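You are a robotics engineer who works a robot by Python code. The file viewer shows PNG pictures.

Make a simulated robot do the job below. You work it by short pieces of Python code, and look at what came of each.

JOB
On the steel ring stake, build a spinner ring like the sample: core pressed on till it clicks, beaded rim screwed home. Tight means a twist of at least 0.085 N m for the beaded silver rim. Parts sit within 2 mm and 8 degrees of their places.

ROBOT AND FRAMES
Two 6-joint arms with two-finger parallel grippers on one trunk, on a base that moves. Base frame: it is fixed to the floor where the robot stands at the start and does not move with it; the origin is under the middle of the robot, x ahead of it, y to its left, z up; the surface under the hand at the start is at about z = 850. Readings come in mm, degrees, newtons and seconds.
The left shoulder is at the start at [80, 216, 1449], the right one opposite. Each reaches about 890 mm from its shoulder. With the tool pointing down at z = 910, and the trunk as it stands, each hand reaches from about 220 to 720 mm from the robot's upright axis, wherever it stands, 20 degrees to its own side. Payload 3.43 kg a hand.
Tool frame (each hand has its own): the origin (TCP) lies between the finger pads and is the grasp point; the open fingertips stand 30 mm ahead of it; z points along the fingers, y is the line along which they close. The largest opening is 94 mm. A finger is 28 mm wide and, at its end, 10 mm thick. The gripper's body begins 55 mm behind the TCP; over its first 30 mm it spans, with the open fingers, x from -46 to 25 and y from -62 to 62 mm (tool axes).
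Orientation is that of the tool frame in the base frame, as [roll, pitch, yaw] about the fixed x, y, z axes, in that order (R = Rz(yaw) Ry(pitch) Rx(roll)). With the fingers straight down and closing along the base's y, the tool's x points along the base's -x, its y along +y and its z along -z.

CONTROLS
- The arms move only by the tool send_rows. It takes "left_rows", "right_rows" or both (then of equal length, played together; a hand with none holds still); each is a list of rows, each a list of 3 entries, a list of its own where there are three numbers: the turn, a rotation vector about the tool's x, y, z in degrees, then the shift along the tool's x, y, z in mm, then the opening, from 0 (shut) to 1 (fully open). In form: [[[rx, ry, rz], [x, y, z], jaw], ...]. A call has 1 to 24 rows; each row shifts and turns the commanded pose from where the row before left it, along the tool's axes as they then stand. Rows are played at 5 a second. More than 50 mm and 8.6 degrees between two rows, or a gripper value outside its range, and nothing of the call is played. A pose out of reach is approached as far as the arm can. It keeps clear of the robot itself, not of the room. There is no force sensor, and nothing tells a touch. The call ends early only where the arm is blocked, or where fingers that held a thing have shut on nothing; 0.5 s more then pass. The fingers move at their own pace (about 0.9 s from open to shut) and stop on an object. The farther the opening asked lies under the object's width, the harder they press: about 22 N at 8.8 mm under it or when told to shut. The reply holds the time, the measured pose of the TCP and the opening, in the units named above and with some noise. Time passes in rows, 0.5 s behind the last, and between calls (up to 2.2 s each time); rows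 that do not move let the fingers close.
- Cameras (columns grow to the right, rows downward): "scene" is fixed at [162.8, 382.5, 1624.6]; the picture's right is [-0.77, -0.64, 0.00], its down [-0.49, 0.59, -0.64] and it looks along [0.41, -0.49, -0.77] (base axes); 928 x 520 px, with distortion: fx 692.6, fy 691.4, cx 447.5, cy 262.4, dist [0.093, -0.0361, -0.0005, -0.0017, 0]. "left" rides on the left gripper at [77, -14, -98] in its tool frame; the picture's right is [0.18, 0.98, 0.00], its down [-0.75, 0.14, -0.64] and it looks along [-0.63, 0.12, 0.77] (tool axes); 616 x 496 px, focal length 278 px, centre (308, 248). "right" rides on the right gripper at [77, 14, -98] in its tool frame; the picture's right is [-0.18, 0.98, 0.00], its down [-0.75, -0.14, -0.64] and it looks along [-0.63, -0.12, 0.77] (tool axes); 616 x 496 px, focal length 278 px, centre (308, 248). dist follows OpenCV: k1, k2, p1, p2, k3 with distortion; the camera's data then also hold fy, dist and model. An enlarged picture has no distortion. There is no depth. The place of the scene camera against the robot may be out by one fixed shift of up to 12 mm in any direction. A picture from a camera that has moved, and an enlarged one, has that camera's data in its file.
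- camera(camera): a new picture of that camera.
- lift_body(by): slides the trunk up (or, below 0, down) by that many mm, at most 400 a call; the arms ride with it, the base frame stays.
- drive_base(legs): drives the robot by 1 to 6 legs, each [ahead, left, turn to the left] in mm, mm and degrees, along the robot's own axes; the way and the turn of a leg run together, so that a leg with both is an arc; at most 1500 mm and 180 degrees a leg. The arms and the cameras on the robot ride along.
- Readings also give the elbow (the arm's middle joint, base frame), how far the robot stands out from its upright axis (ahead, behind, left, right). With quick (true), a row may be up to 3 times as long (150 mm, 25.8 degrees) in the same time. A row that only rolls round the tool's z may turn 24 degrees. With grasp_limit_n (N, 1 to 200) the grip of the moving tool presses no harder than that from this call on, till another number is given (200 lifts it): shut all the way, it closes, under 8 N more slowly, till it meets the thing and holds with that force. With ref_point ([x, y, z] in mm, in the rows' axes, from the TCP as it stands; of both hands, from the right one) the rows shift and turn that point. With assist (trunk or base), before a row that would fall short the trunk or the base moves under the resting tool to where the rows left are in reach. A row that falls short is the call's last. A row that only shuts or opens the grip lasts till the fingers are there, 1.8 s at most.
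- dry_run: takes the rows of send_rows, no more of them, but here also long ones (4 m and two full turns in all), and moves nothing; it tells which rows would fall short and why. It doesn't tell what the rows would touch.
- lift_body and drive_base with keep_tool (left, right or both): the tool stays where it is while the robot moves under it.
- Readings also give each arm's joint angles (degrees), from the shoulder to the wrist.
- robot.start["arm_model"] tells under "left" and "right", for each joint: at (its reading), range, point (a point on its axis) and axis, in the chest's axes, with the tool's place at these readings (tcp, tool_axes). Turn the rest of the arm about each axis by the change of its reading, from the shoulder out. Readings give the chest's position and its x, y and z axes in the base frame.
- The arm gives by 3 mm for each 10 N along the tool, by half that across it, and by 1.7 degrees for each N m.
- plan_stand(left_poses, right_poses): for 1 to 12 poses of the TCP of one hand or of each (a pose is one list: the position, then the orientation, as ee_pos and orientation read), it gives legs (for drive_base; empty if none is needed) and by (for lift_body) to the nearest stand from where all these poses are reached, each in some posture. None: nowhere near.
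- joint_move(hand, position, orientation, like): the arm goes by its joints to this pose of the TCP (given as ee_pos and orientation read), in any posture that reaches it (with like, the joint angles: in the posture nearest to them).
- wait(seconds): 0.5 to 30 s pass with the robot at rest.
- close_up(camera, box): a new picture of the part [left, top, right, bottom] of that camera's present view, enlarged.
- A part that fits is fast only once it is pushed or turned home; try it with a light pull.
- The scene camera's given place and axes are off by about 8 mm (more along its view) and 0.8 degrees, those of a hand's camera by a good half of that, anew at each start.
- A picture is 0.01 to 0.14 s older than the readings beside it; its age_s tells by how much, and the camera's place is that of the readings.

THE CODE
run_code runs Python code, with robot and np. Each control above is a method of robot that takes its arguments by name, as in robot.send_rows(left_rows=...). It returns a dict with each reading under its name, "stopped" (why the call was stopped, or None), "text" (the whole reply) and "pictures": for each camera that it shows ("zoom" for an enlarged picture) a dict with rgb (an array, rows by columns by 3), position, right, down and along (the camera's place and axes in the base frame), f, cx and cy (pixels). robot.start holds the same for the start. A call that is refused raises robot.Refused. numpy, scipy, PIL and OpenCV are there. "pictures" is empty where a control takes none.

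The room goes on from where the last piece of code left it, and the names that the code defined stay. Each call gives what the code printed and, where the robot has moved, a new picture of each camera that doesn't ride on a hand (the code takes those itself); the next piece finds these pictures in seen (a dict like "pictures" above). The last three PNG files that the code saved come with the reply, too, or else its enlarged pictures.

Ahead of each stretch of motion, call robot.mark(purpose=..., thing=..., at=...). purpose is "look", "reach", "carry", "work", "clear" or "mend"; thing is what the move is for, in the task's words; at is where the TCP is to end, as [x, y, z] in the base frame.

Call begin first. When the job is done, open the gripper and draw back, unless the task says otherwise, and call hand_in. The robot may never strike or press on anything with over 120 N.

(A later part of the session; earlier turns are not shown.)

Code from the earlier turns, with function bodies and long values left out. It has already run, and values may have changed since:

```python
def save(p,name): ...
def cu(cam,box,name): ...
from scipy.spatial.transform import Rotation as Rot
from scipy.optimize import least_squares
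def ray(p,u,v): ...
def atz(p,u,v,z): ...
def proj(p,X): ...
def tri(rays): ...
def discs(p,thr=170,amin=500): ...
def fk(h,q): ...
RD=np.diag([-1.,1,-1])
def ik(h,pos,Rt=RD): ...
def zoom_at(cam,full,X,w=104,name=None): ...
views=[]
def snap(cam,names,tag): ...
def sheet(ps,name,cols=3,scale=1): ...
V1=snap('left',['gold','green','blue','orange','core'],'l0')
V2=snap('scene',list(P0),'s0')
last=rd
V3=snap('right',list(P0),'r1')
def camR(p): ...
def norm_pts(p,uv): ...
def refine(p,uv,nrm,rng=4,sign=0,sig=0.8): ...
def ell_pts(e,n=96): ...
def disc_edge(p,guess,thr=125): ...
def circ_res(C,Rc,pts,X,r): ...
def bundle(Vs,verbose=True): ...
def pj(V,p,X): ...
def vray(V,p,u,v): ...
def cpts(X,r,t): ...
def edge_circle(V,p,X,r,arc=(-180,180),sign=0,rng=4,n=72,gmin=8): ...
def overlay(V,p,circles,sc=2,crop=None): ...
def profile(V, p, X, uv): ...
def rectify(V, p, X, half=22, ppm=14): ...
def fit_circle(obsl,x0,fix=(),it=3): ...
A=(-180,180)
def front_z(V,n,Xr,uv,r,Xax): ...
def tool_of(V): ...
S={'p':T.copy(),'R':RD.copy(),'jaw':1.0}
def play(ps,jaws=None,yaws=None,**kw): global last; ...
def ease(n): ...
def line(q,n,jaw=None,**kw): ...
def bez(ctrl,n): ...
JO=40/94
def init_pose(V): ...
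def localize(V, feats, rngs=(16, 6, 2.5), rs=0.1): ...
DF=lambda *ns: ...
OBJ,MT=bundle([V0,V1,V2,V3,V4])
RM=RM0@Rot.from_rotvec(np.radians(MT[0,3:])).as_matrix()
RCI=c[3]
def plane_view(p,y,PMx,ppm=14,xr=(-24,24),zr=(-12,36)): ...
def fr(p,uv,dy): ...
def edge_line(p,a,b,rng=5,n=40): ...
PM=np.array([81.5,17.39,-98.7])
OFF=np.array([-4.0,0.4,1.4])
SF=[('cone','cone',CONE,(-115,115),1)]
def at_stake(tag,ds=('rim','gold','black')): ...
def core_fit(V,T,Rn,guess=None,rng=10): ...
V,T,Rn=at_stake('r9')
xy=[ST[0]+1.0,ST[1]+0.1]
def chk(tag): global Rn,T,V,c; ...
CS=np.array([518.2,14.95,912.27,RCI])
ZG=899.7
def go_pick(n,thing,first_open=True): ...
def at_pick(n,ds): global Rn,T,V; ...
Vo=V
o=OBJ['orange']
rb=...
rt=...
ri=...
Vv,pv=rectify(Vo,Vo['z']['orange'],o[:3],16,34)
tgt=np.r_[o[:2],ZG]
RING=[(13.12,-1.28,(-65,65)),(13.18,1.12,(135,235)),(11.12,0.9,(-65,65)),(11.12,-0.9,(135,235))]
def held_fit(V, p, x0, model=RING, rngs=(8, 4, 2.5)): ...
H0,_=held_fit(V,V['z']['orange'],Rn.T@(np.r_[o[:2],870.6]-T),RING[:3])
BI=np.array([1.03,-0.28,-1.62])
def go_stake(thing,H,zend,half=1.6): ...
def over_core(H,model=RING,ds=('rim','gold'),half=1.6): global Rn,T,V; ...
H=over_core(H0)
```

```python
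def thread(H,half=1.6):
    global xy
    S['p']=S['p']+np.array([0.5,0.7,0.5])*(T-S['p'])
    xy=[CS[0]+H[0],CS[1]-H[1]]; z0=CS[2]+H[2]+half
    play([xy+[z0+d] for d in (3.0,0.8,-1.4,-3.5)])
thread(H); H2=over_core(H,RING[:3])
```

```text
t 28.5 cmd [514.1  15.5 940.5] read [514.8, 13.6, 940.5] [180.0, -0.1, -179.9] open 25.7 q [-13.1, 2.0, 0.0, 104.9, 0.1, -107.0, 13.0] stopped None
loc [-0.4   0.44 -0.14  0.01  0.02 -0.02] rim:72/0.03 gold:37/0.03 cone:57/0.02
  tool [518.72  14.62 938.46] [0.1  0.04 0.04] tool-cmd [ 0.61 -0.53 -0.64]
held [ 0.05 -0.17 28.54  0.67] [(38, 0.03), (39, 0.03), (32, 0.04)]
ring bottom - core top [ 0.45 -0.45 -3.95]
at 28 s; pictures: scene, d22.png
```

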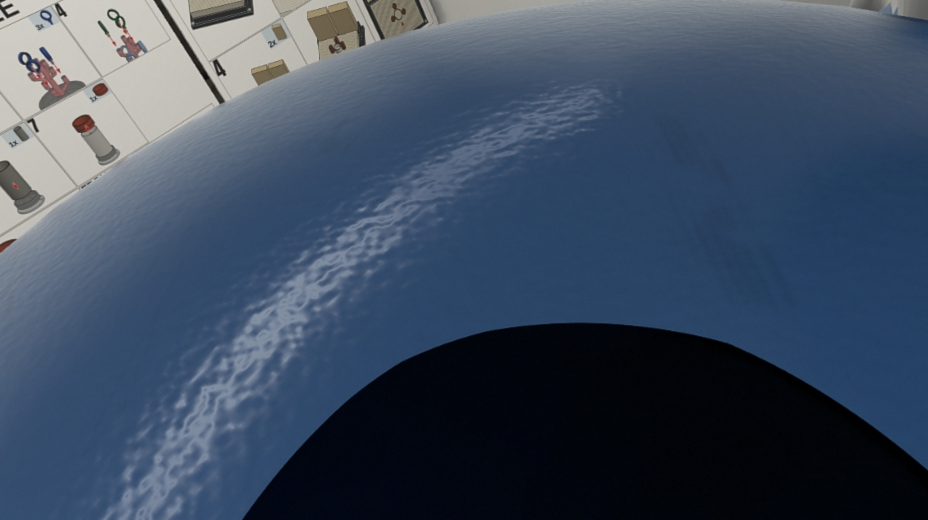

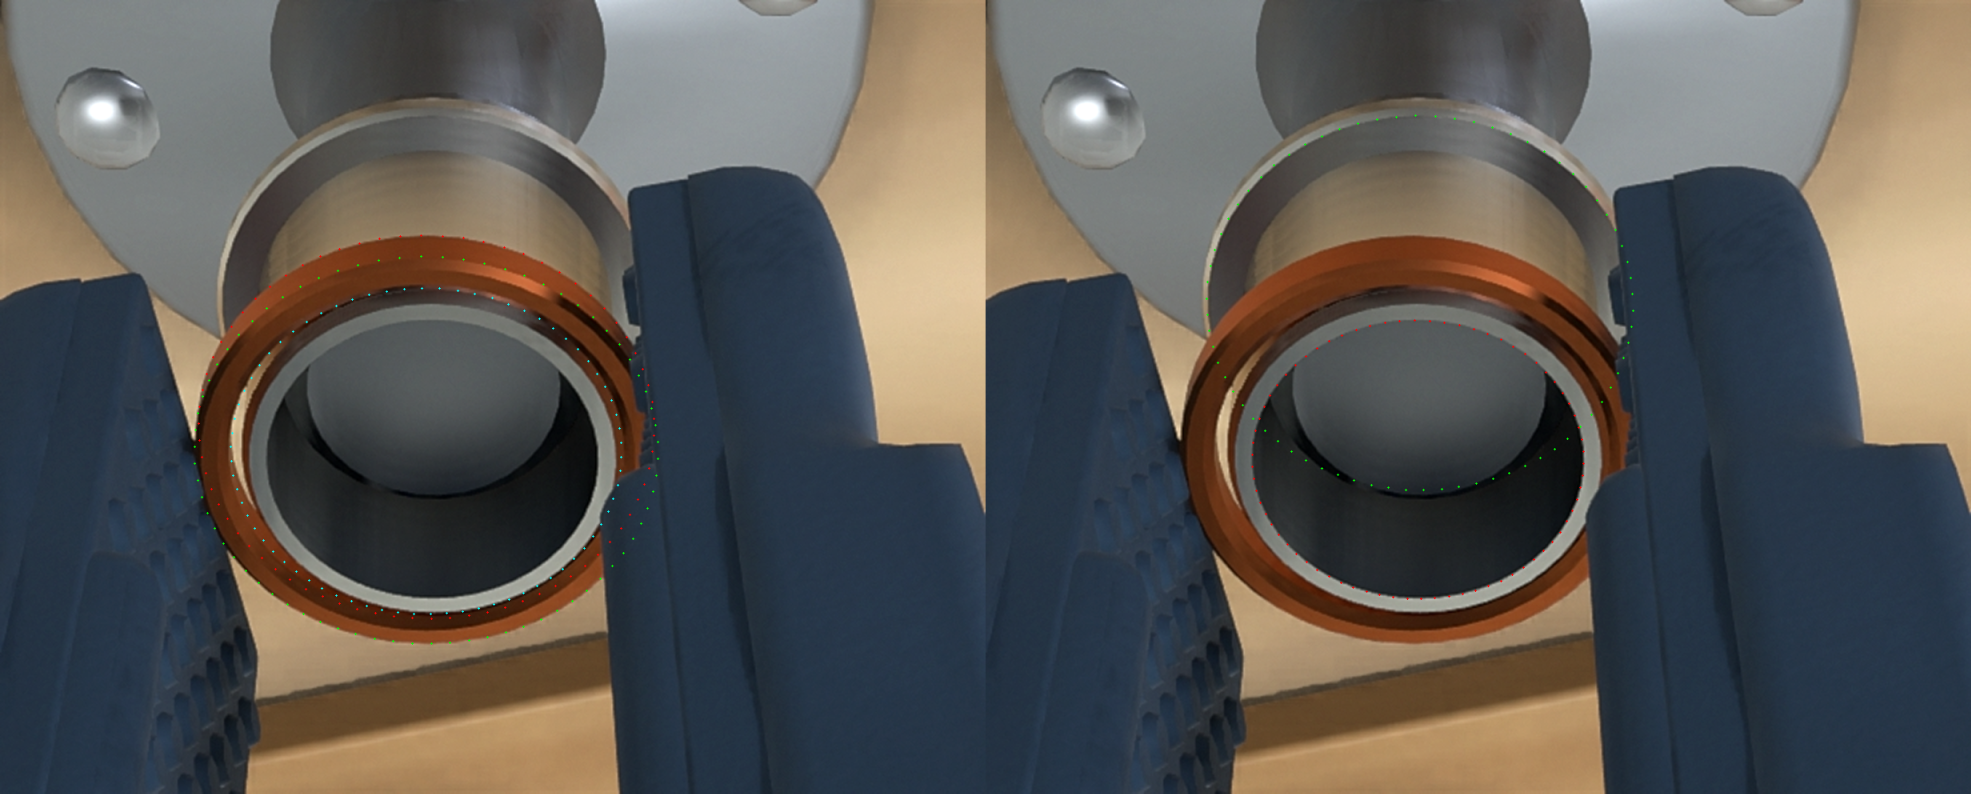

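```python
def lower_release(zbelow,thing,n=3):
    global V,T,Rn
    S['p']=S['p']+0.9*(T-S['p'])
    g=np.array(xy+[zbelow+31.35+0.5]); s=ease(n)
    play([np.r_[g[:2],S['p'][2]+(g[2]-S['p'][2])*k] for k in s]+[g],jaws=[0]*n+[JO])
    V=snap('right',['rim','gold','stake','cone'],'rel'); T,Rn=localize(V,DF('rim','gold')+SF)
    c,e,n=fit_circle([(V,V['z']['stake'],A,1,5)],CS,fix=(3,));print('core',np.round(c,2),e,n)
    c,e,n=fit_circle([(V,V['z']['stake'],(-65,65),0,5)],[CS[0],CS[1],zbelow+0.32,13.12],fix=(0,3));print('ring bottom edge',np.round(c,2),e,n)
    sheet([np.clip(1.3*overlay(V,V['z']['stake'],[CS,[CS[0],CS[1],zbelow+2.72,13.18]]),0,255)],f'e{len(views)}.png',1)
lower_release(895.4,'orange ring')
```

```text
t 29.6 cmd [514.1  15.5 928.6] read [514.9, 15.0, 927.8] [180.0, -0.1, -179.9] open 40.7 q [-13.2, 1.7, 0.0, 103.2, -0.1, -104.8, 13.2] stopped None
loc [ 0.73 -0.72  1.05 -0.01 -0.04  0.04] rim:72/0.02 gold:0/0.00 cone:42/0.01
  tool [518.4   15.07 926.54] [-0.02  0.08  0.05] tool-cmd [ 0.29 -0.07 -0.71]
core [518.25  14.97 912.25   9.35] 0.008 72
ring bottom edge [518.2   14.7  895.22  13.12] 0.018 72
at 30 s; pictures: scene, e23.png
```

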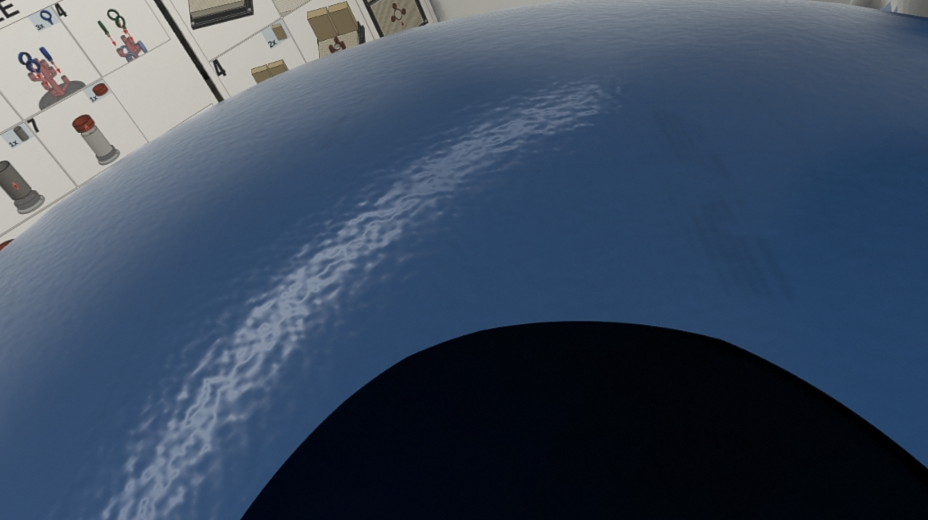

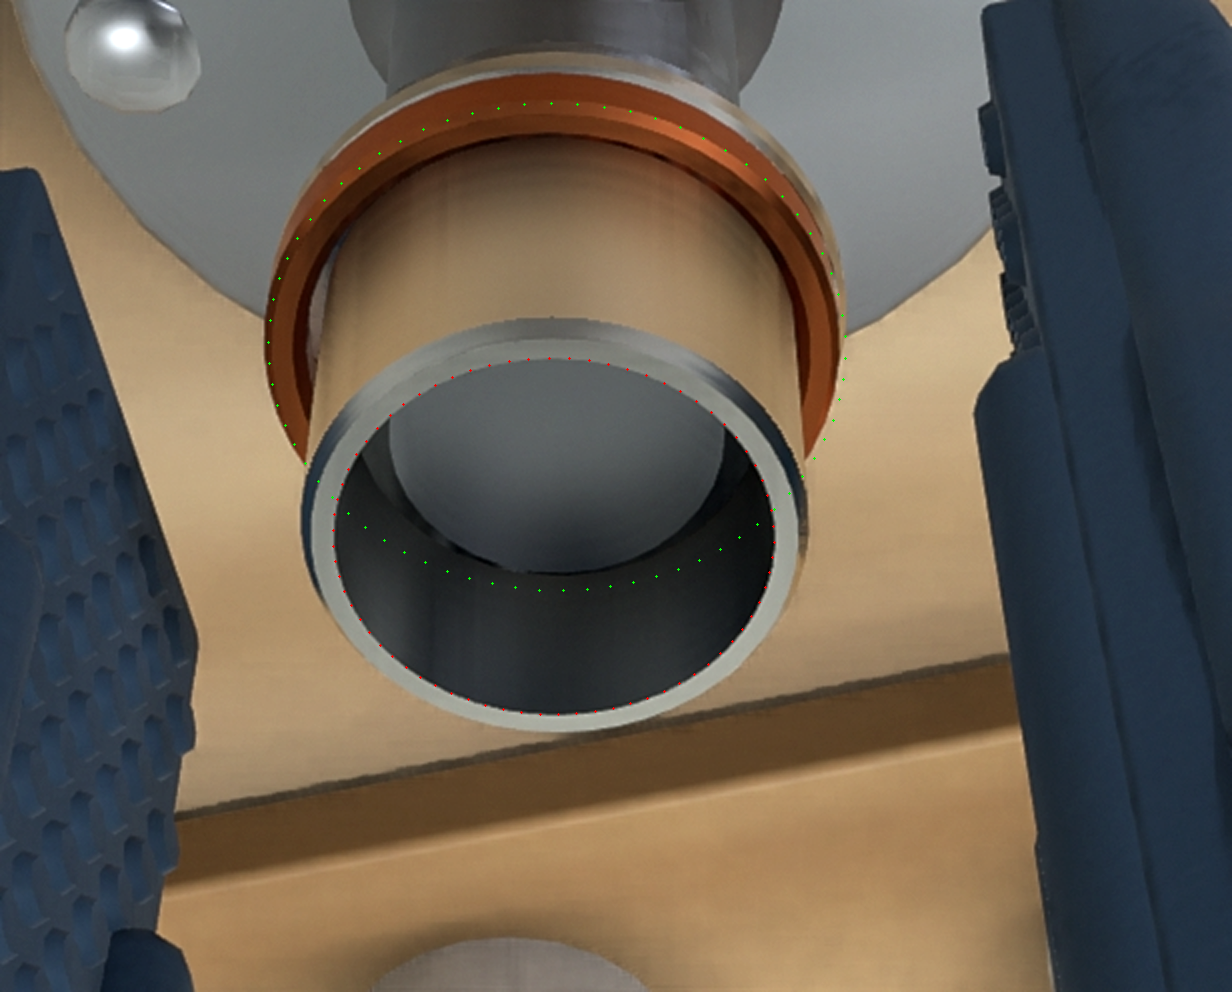

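```python
go_pick('black','black ring')
at_pick('black',['black','green','rim','gold','blue'])
```

```text
t 32.3 cmd [652.3 -28.9 904.1] read [653.2, -28.8, 905.0] [180.0, -0.1, -179.9] open 40.7 q [-4.4, 22.8, 0.0, 70.4, 0.0, -93.1, 4.4] stopped None
loc [-0.25  0.29 -1.18  0.03 -0.1  -0.01] black:72/0.03 green:72/0.03 rim:72/0.03 gold:72/0.03 blue:72/0.03
  tool [656.49 -30.22 902.55] [-0.   -0.03  0.03] tool-cmd [ 0.18 -0.94 -0.15]
part in tool [ 0.2   0.95 31.95]
at 32 s; pictures: scene, b24.png
```

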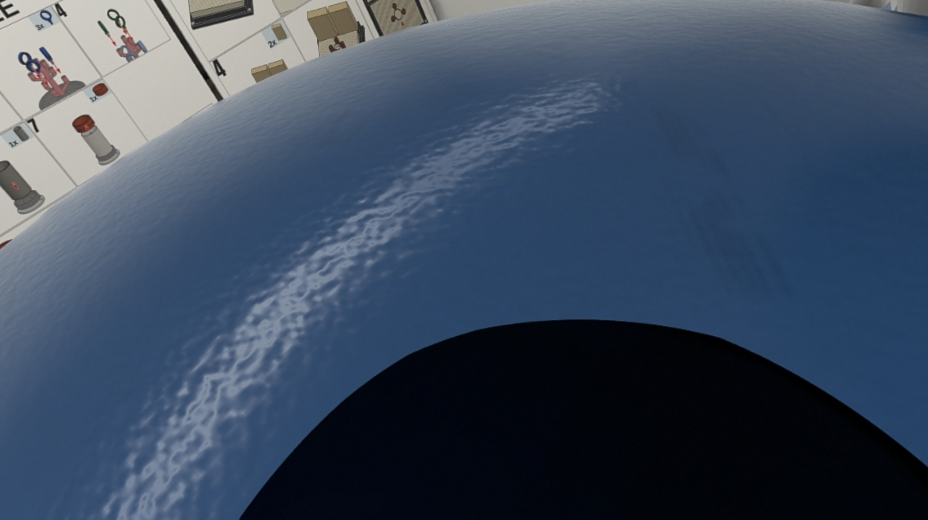

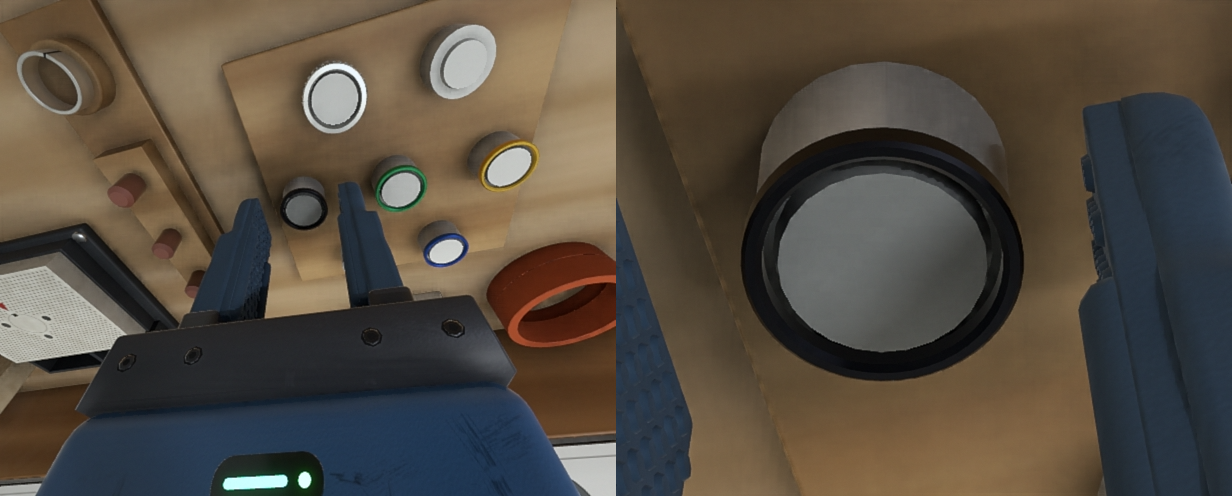

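```python
def grip(n,ds,zg=ZG,lim=10,zc=870.6,lo=25.2,hi=26.5):
    global BI
    tgt=np.r_[OBJ[n][:2],zg]+[0,0.15,0]; BI=0.75*(T-S['p']); S['p']=S['p']+BI
    play([tgt,tgt],jaws=[JO,0],grasp_limit_n=lim)
    at_pick(n,ds)
    h=Rn.T@(np.r_[OBJ[n][:2],zc]-T); h[1]=-0.18
    assert lo<last['right_opening']<hi and 27<h[2]<30.3
    return h
H0=grip('black',['black','green','rim','gold'])
go_stake('black ring',H0,930.5)
H=over_core(H0)
```

```text
t 33.8 cmd [652.3 -28.7 901.1] read [651.7, -29.7, 901.5] [-179.9, -0.1, -179.9] open 25.6 q [-4.6, 22.8, 0.0, 69.7, -0.1, -92.5, 4.6] stopped None
loc [-0.85  0.22 -0.57  0.04 -0.01 -0.04] black:70/0.03 green:72/0.03 rim:72/0.03 gold:72/0.03
  tool [656.25 -28.73 898.93] [-0.03 -0.    0.04] tool-cmd [-0.06  0.4  -0.77]
part in tool [-0.05 -0.54 28.33]
t 36.4 cmd [514.4  15.5 948.1] read [512.3, 13.6, 946.4] [-179.9, -0.2, -179.9] open 25.6 q [-13.2, 1.9, 0.0, 106.5, 0.0, -108.4, 13.1] stopped None
loc [-1.65  0.4   0.41  0.02  0.   -0.01] rim:72/0.03 gold:53/0.03 cone:64/0.02
  tool [516.11  14.   945.91] [-0.01  0.14  0.04] tool-cmd [-2.34 -1.13 -0.79]
held [ 0.   -0.17 28.47 -0.34] [(38, 0.03), (40, 0.07), (37, 0.03), (40, 0.04)]
ring bottom - core top [-2.16 -1.12  3.57]
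at 36 s; pictures: scene, b25.png, d26.png
```

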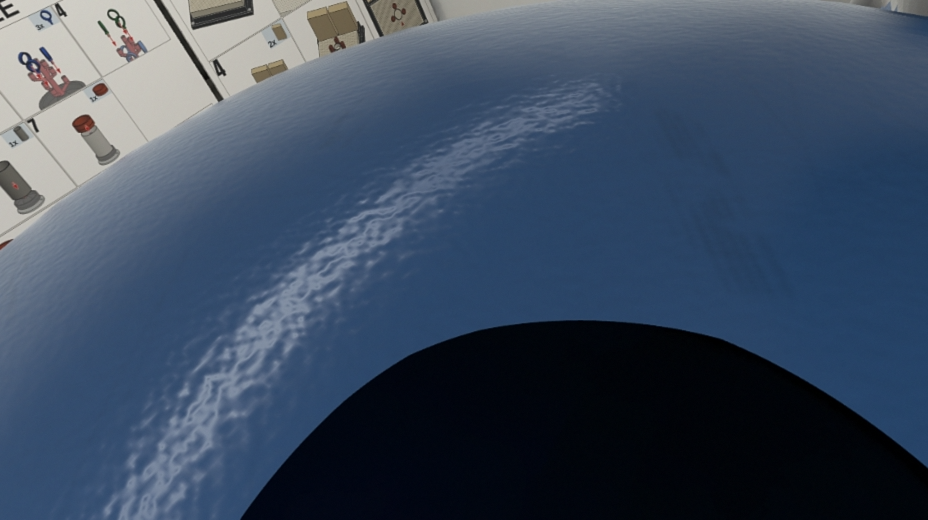

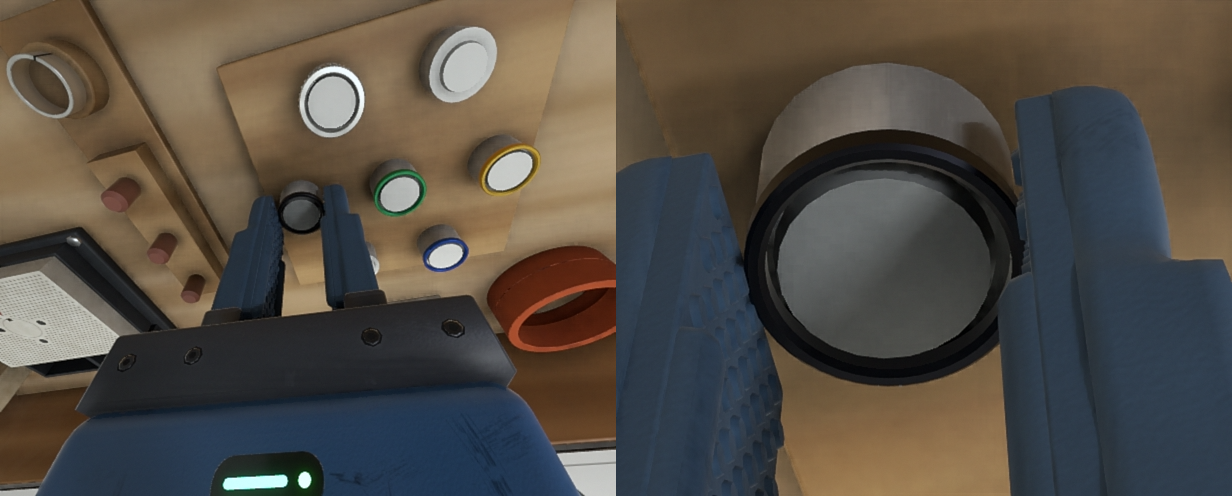

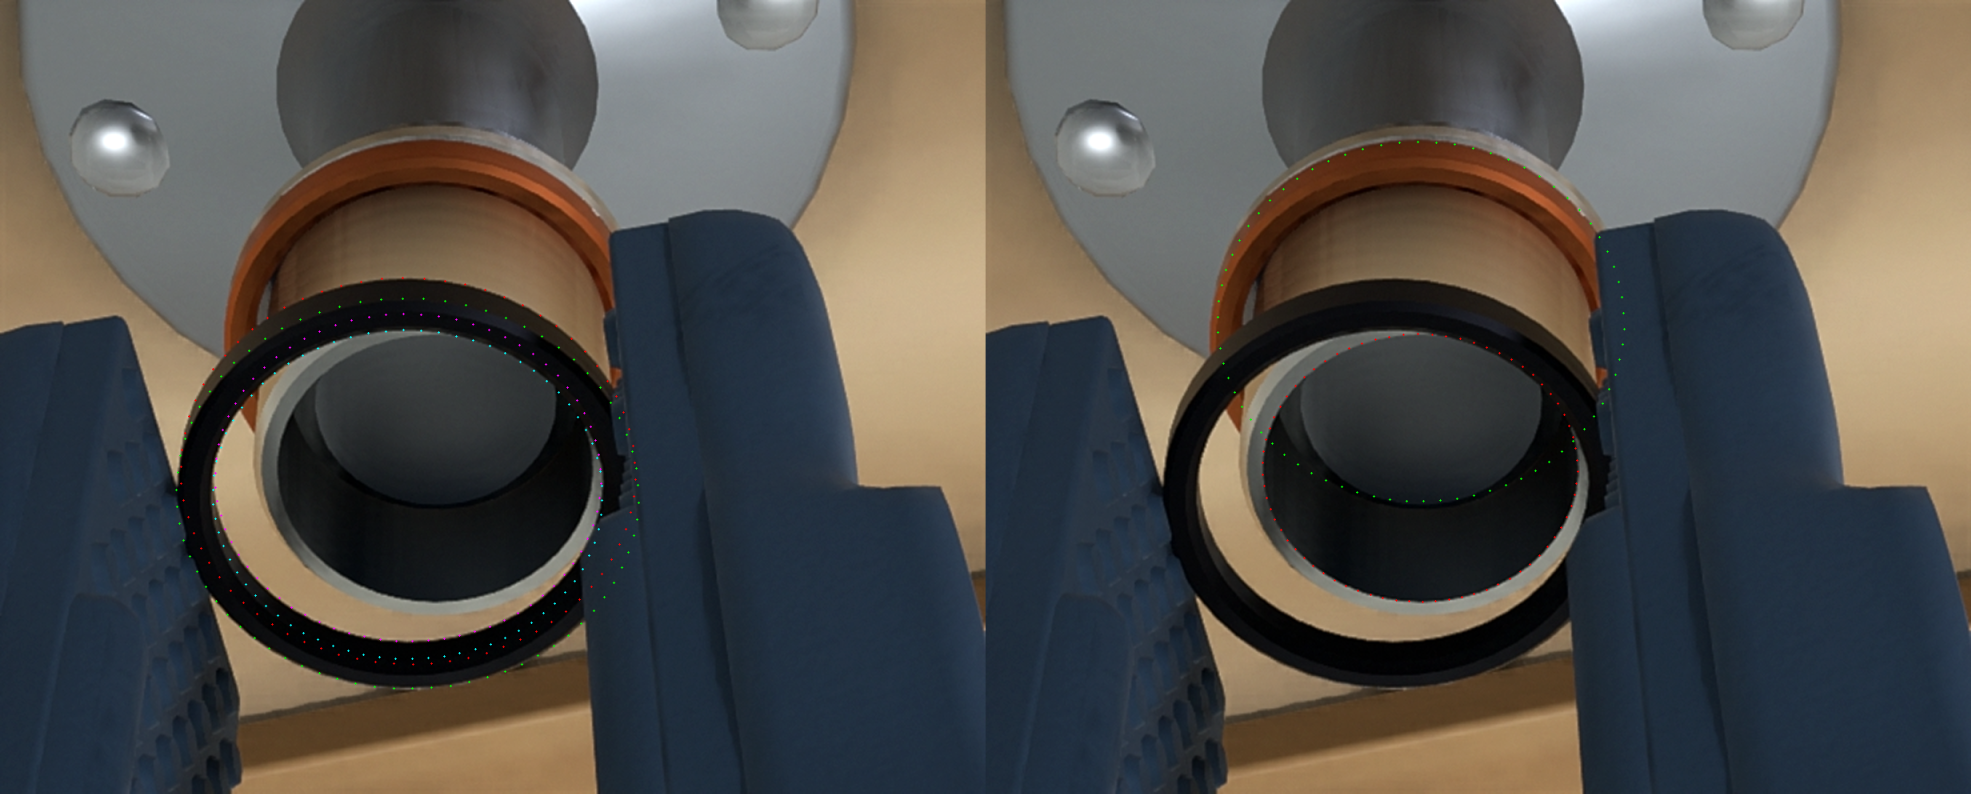

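```python
def close_in(H,gap=1.5,half=1.6,k=(0.6,0.8,0.6)):
    global xy
    S['p']=S['p']+np.array(k)*(T-S['p'])
    xy=[CS[0]+H[0],CS[1]-H[1]]; play([xy+[CS[2]+H[2]+half+gap]])
close_in(H); H=over_core(H0)
```

```text
t 37.1 cmd [514.2  15.5 945.2] read [515.2, 14.6, 945.6] [-179.9, -0.1, -179.9] open 25.6 q [-13.1, 2.2, 0.0, 105.9, -0.1, -108.1, 13.1] stopped None
loc [ 0.64 -0.31  1.08  0.02  0.01  0.01] rim:72/0.02 gold:54/0.03 cone:64/0.02
  tool [518.83  14.51 944.57] [0.   0.07 0.05] tool-cmd [ 0.62 -0.61  0.73]
held [ 0.04 -0.16 28.42 -0.3 ] [(40, 0.04), (40, 0.08), (36, 0.03), (40, 0.04)]
ring bottom - core top [ 0.56 -0.6   2.28]
at 37 s; pictures: scene, d27.png
```

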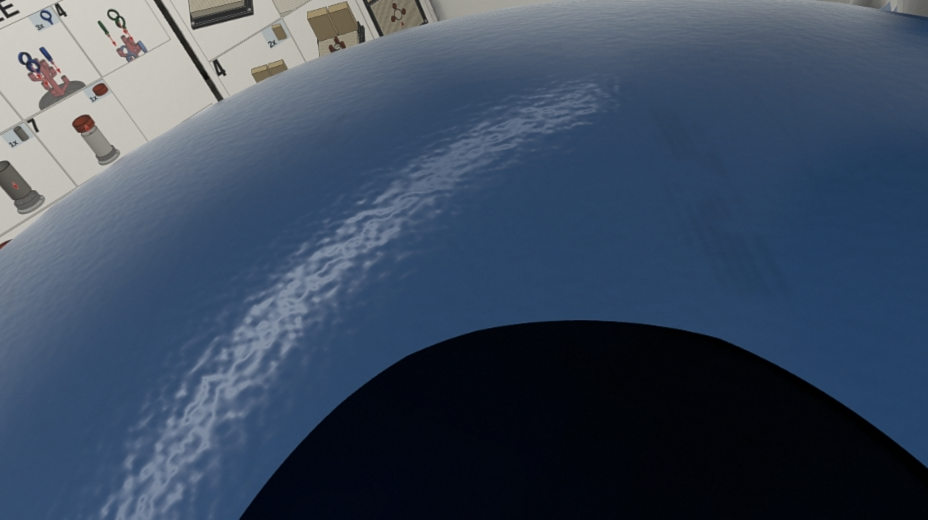

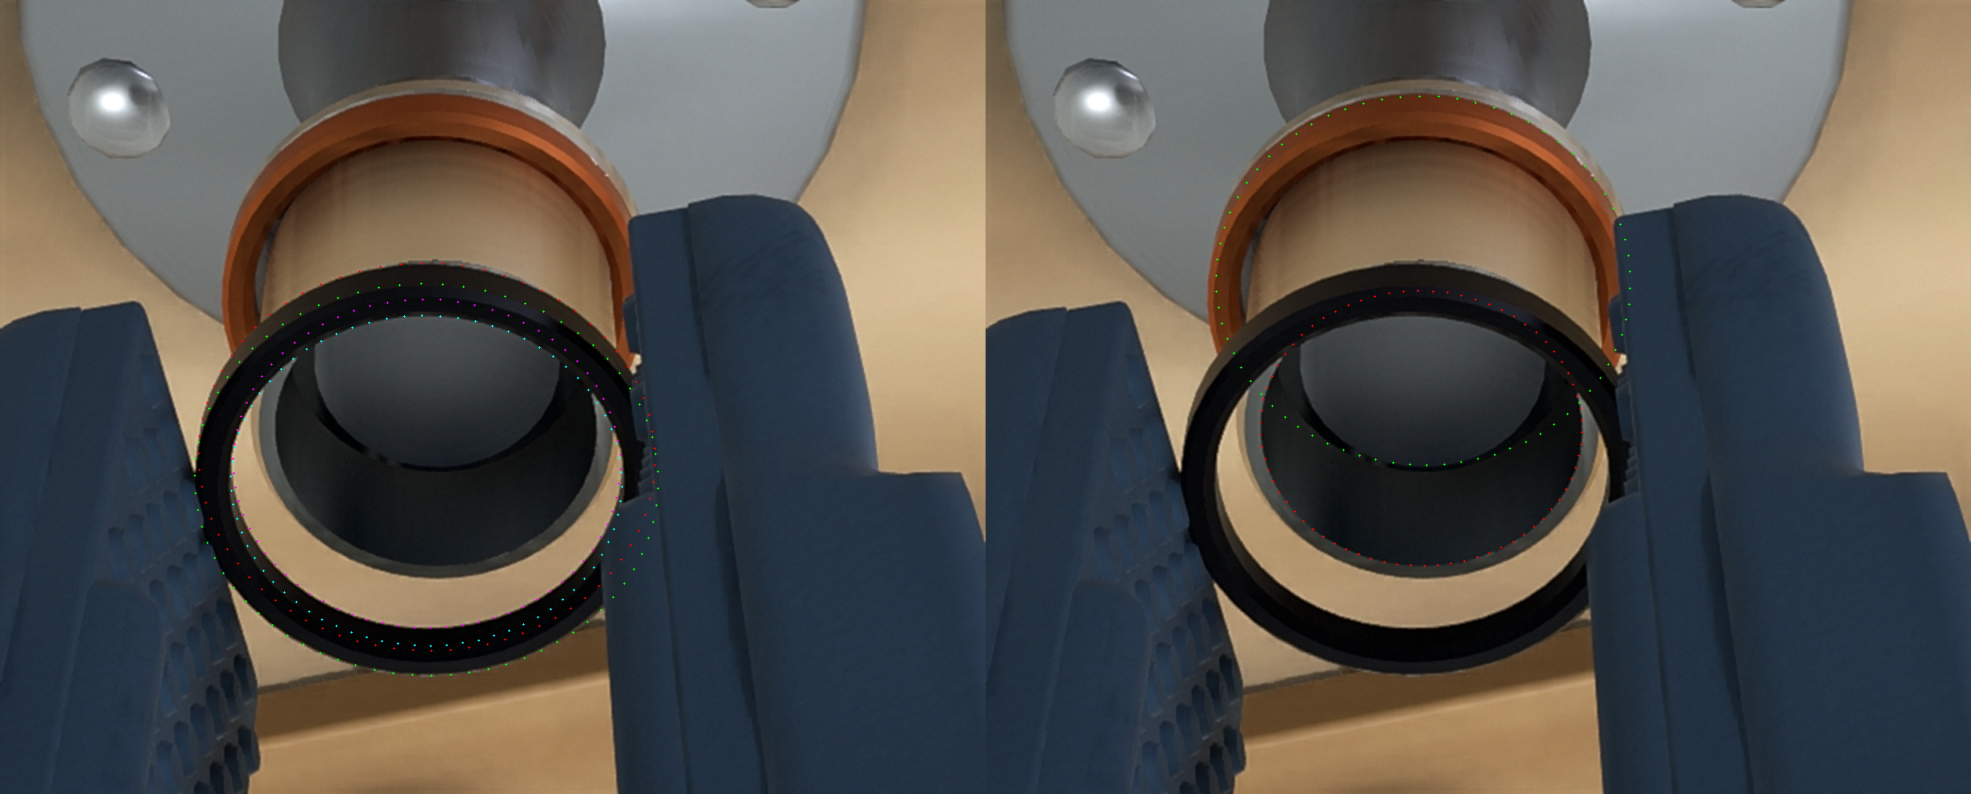

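```python
def thread(H,half=1.6,ds=(0.9,-1.2,-3.2),k=(0.8,0.8,0.7)):
    global xy
    S['p']=S['p']+np.array(k)*(T-S['p'])
    xy=[CS[0]+H[0],CS[1]-H[1]]; z0=CS[2]+H[2]+half
    play([xy+[z0+d] for d in ds])
thread(H); H2=over_core(H,RING[:3])
```

```text
t 37.9 cmd [514.2  15.5 940.5] read [515.3, 16.3, 942.4] [-179.7, 0.0, 180.0] open 25.7 q [-13.6, 2.2, 0.0, 105.1, -0.3, -107.4, 13.5] stopped None
loc [-0.72  0.31 -1.41 -0.02  0.04  0.08] rim:72/0.03 gold:38/0.02 cone:58/0.02
  tool [518.39  16.04 940.66] [-0.2   0.05  0.01] tool-cmd [0.15 0.93 1.57]
held [ 0.02 -0.07 28.27  0.34] [(40, 0.03), (40, 0.09), (34, 0.05)]
ring bottom - core top [ 0.14  0.92 -1.48]
at 38 s; pictures: scene, d28.png
```

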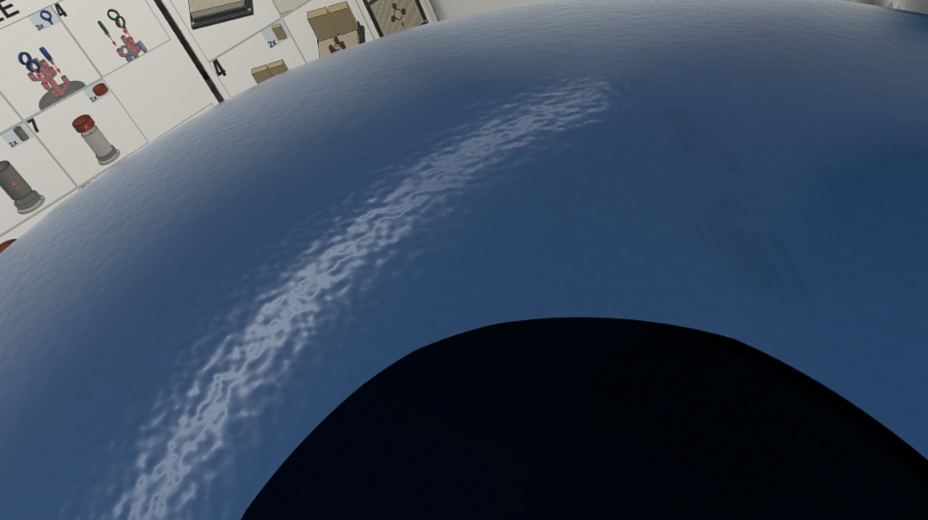

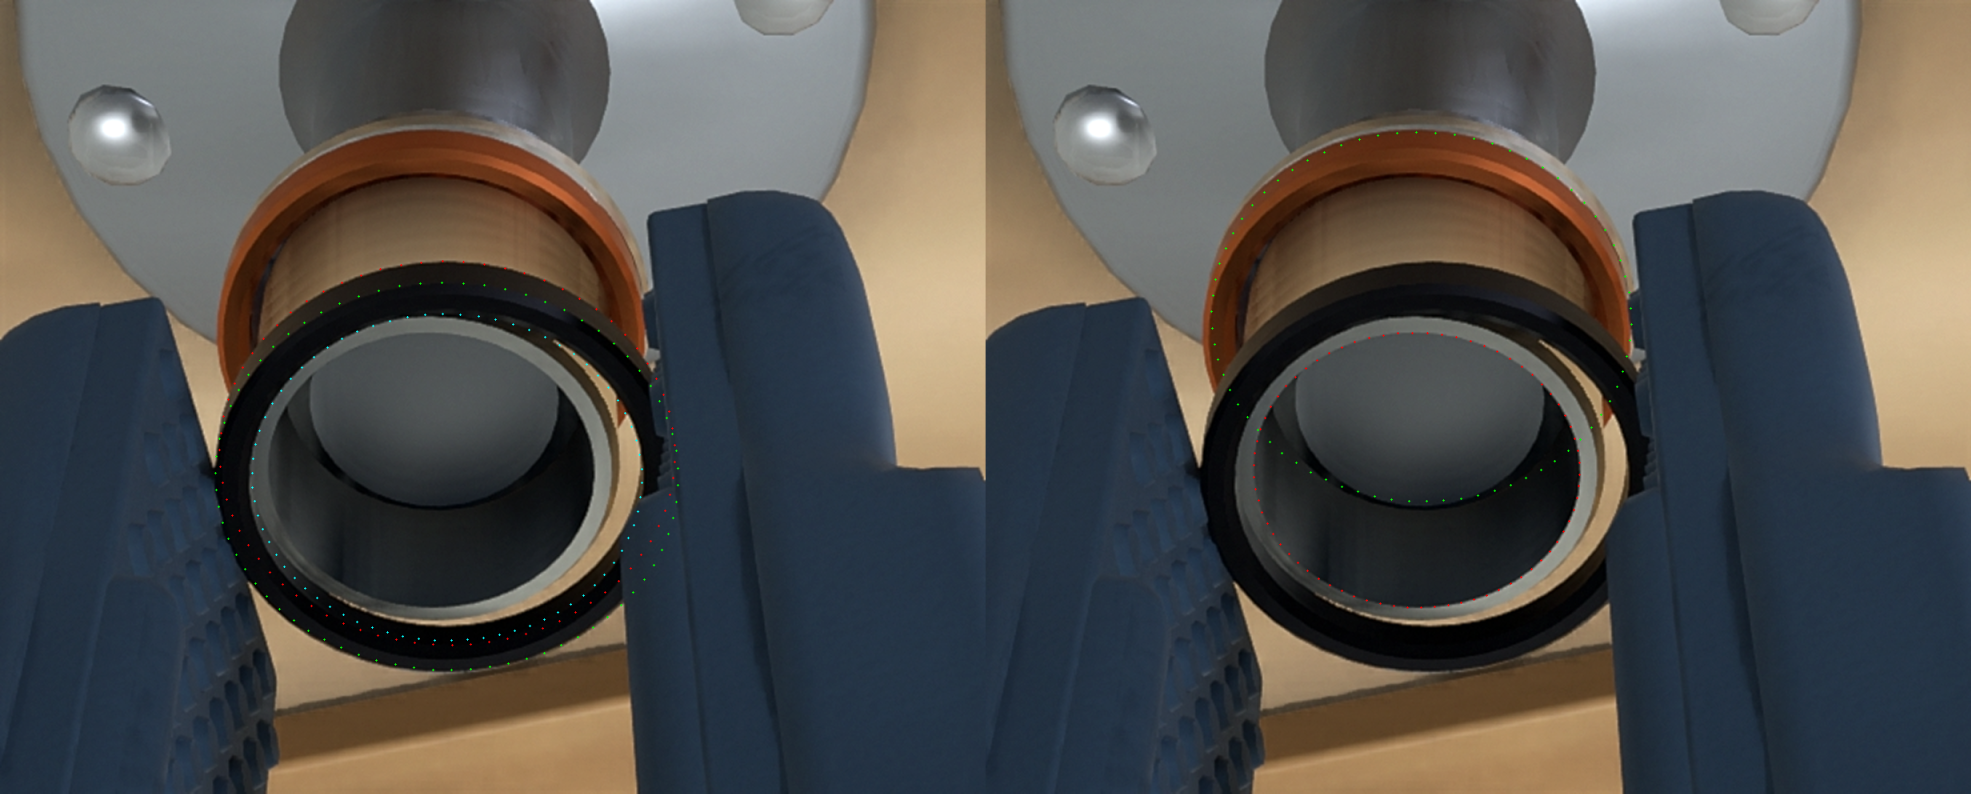

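```python
S['p']=S['p']+[0.1,0.7,0]
play([xy+[S['p'][2]+0.3]]); H2=over_core(H,RING[:3])
```

```text
t 38.2 cmd [514.2  15.5 940.8] read [515.3, 16.2, 942.1] [-179.8, 0.0, -179.9] open 25.6 q [-13.5, 2.2, 0.0, 105.1, -0.2, -107.3, 13.4] stopped None
loc [-0.8   0.41 -1.39 -0.05  0.03  0.07] rim:72/0.02 gold:38/0.02 cone:59/0.02
  tool [518.45  16.02 940.43] [-0.17  0.08  0.04] tool-cmd [0.22 0.91 1.04]
held [-0.04 -0.1  28.24  0.26] [(38, 0.05), (40, 0.12), (31, 0.04)]
ring bottom - core top [ 0.25  0.88 -1.68]
at 38 s; pictures: scene, d29.png
```

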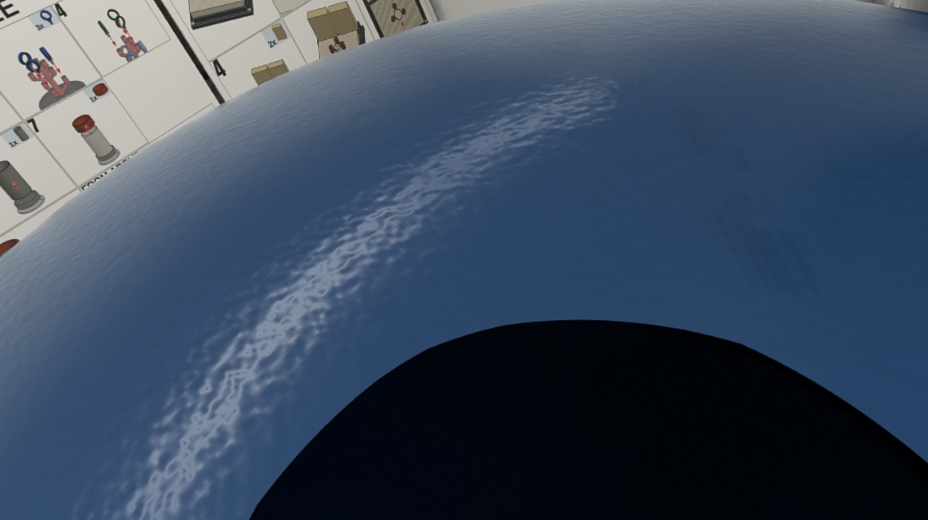

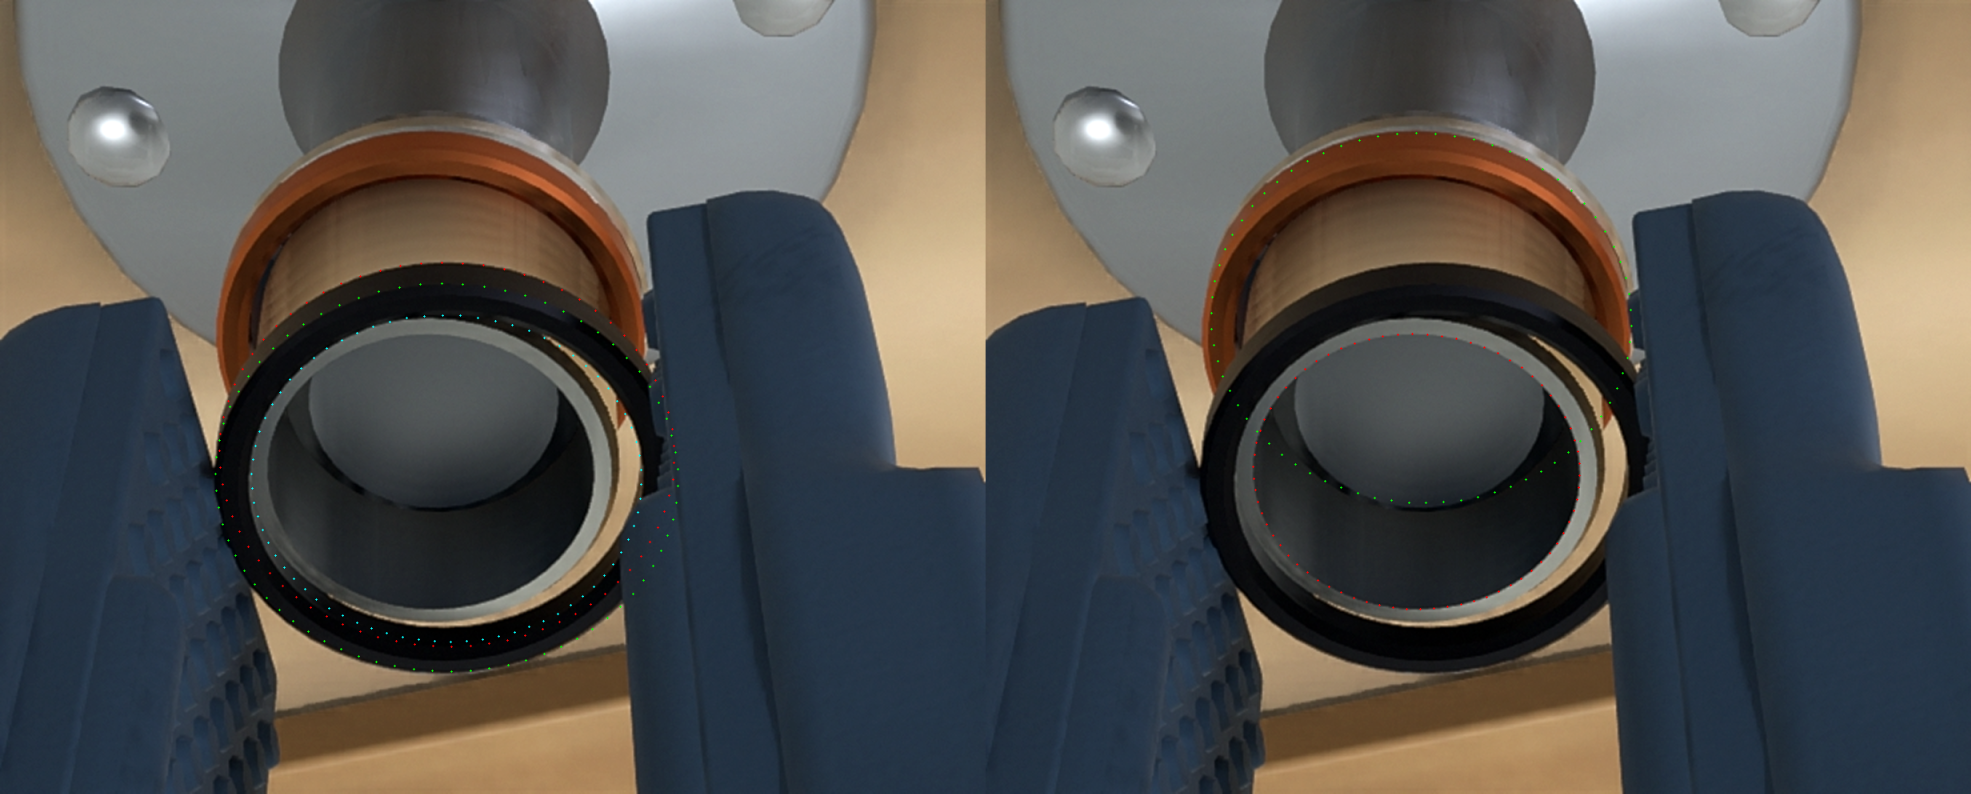

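```python
print(last['text'])
H2=over_core(H,RING[:3]); print(V['full']['age_s'])
c,e,n=fit_circle([(V,V['z']['stake'],A,1,5)],CS,fix=(3,));print('core',np.round(c,2),e,n)
```

```text
time: 38.2
left_ee_pos: [569.0, 431.3, 998.8]
left_orientation: [180.0, 0.0, 180.0]
left_opening: 93.9
left_joint angles: [9.6, 12.0, 0.0, 103.4, 0.0, -115.2, -9.6]
left_elbow: [271.7, 382.2, 1100.8]
right_ee_pos: [515.3, 16.2, 942.1]
right_orientation: [-179.8, 0.0, -179.9]
right_opening: 25.6
right_joint angles: [-13.5, 2.2, 0.0, 105.1, -0.2, -107.3, 13.4]
right_elbow: [209.9, -58.6, 1087.6]
right joints allow a turn about the tool's z of: [150.0, -180.0]
trunk travel left (down, up): [-780.0, 60.0]
robot x, y, heading: [82.9, 146.1, -0.1]
stands out: [535.0, 404.0, 362.0, 361.0]
chest position: [79.8, 148.5, 1448.2]
chest axes: [[1.0, 0.0002, 0.0001], [-0.0002, 1.0, 0.0001], [-0.0001, -0.0001, 1.0]]
loc [-0.8   0.41 -1.39 -0.05  0.03  0.07] rim:72/0.02 gold:38/0.02 cone:59/0.02
  tool [518.45  16.02 940.43] [-0.17  0.08  0.04] tool-cmd [0.21 0.91 1.04]
held [-0.04 -0.09 28.24  0.25] [(38, 0.04), (40, 0.13), (32, 0.05)]
ring bottom - core top [ 0.24  0.89 -1.68]
0.031
core [518.22  14.93 912.24   9.35] 0.015 68
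at 38 s; pictures: d30.png
```

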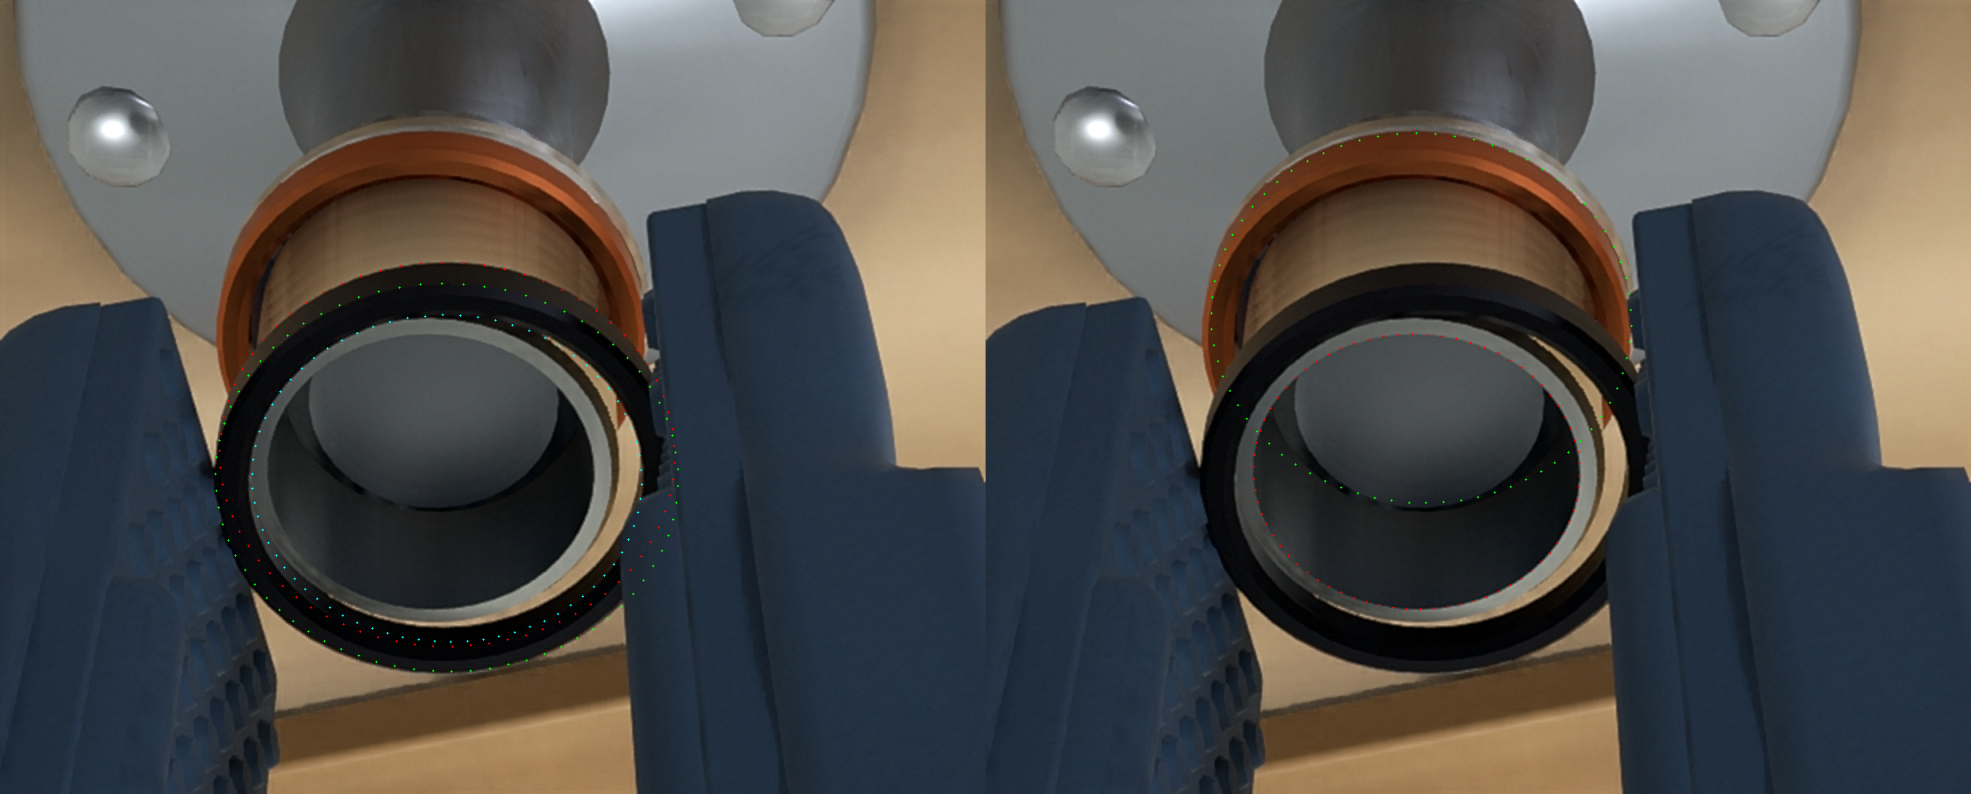

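```python
S['p']=S['p']+[0.4,0.6,0]
z=S['p'][2]
play([xy+[z],xy+[z-0.3],xy+[z-0.6]]); H2=over_core(H,RING[:3])
```

```text
t 38.9 cmd [514.2  15.5 940.2] read [514.8, 15.5, 940.1] [-179.9, 0.0, -179.9] open 25.6 q [-13.3, 2.0, 0.0, 105.1, 0.0, -107.1, 13.2] stopped None
loc [-0.81 -0.13 -0.99  0.02  0.01 -0.04] rim:72/0.02 gold:35/0.02 cone:58/0.02
  tool [518.13  15.33 938.96] [0.01 0.09 0.06] tool-cmd [-0.1   0.22  0.18]
held [-0.13 -0.02 28.32 -0.16] [(39, 0.02), (32, 0.16), (33, 0.09)]
ring bottom - core top [ 0.02  0.36 -3.23]
at 39 s; pictures: scene, d31.png
```

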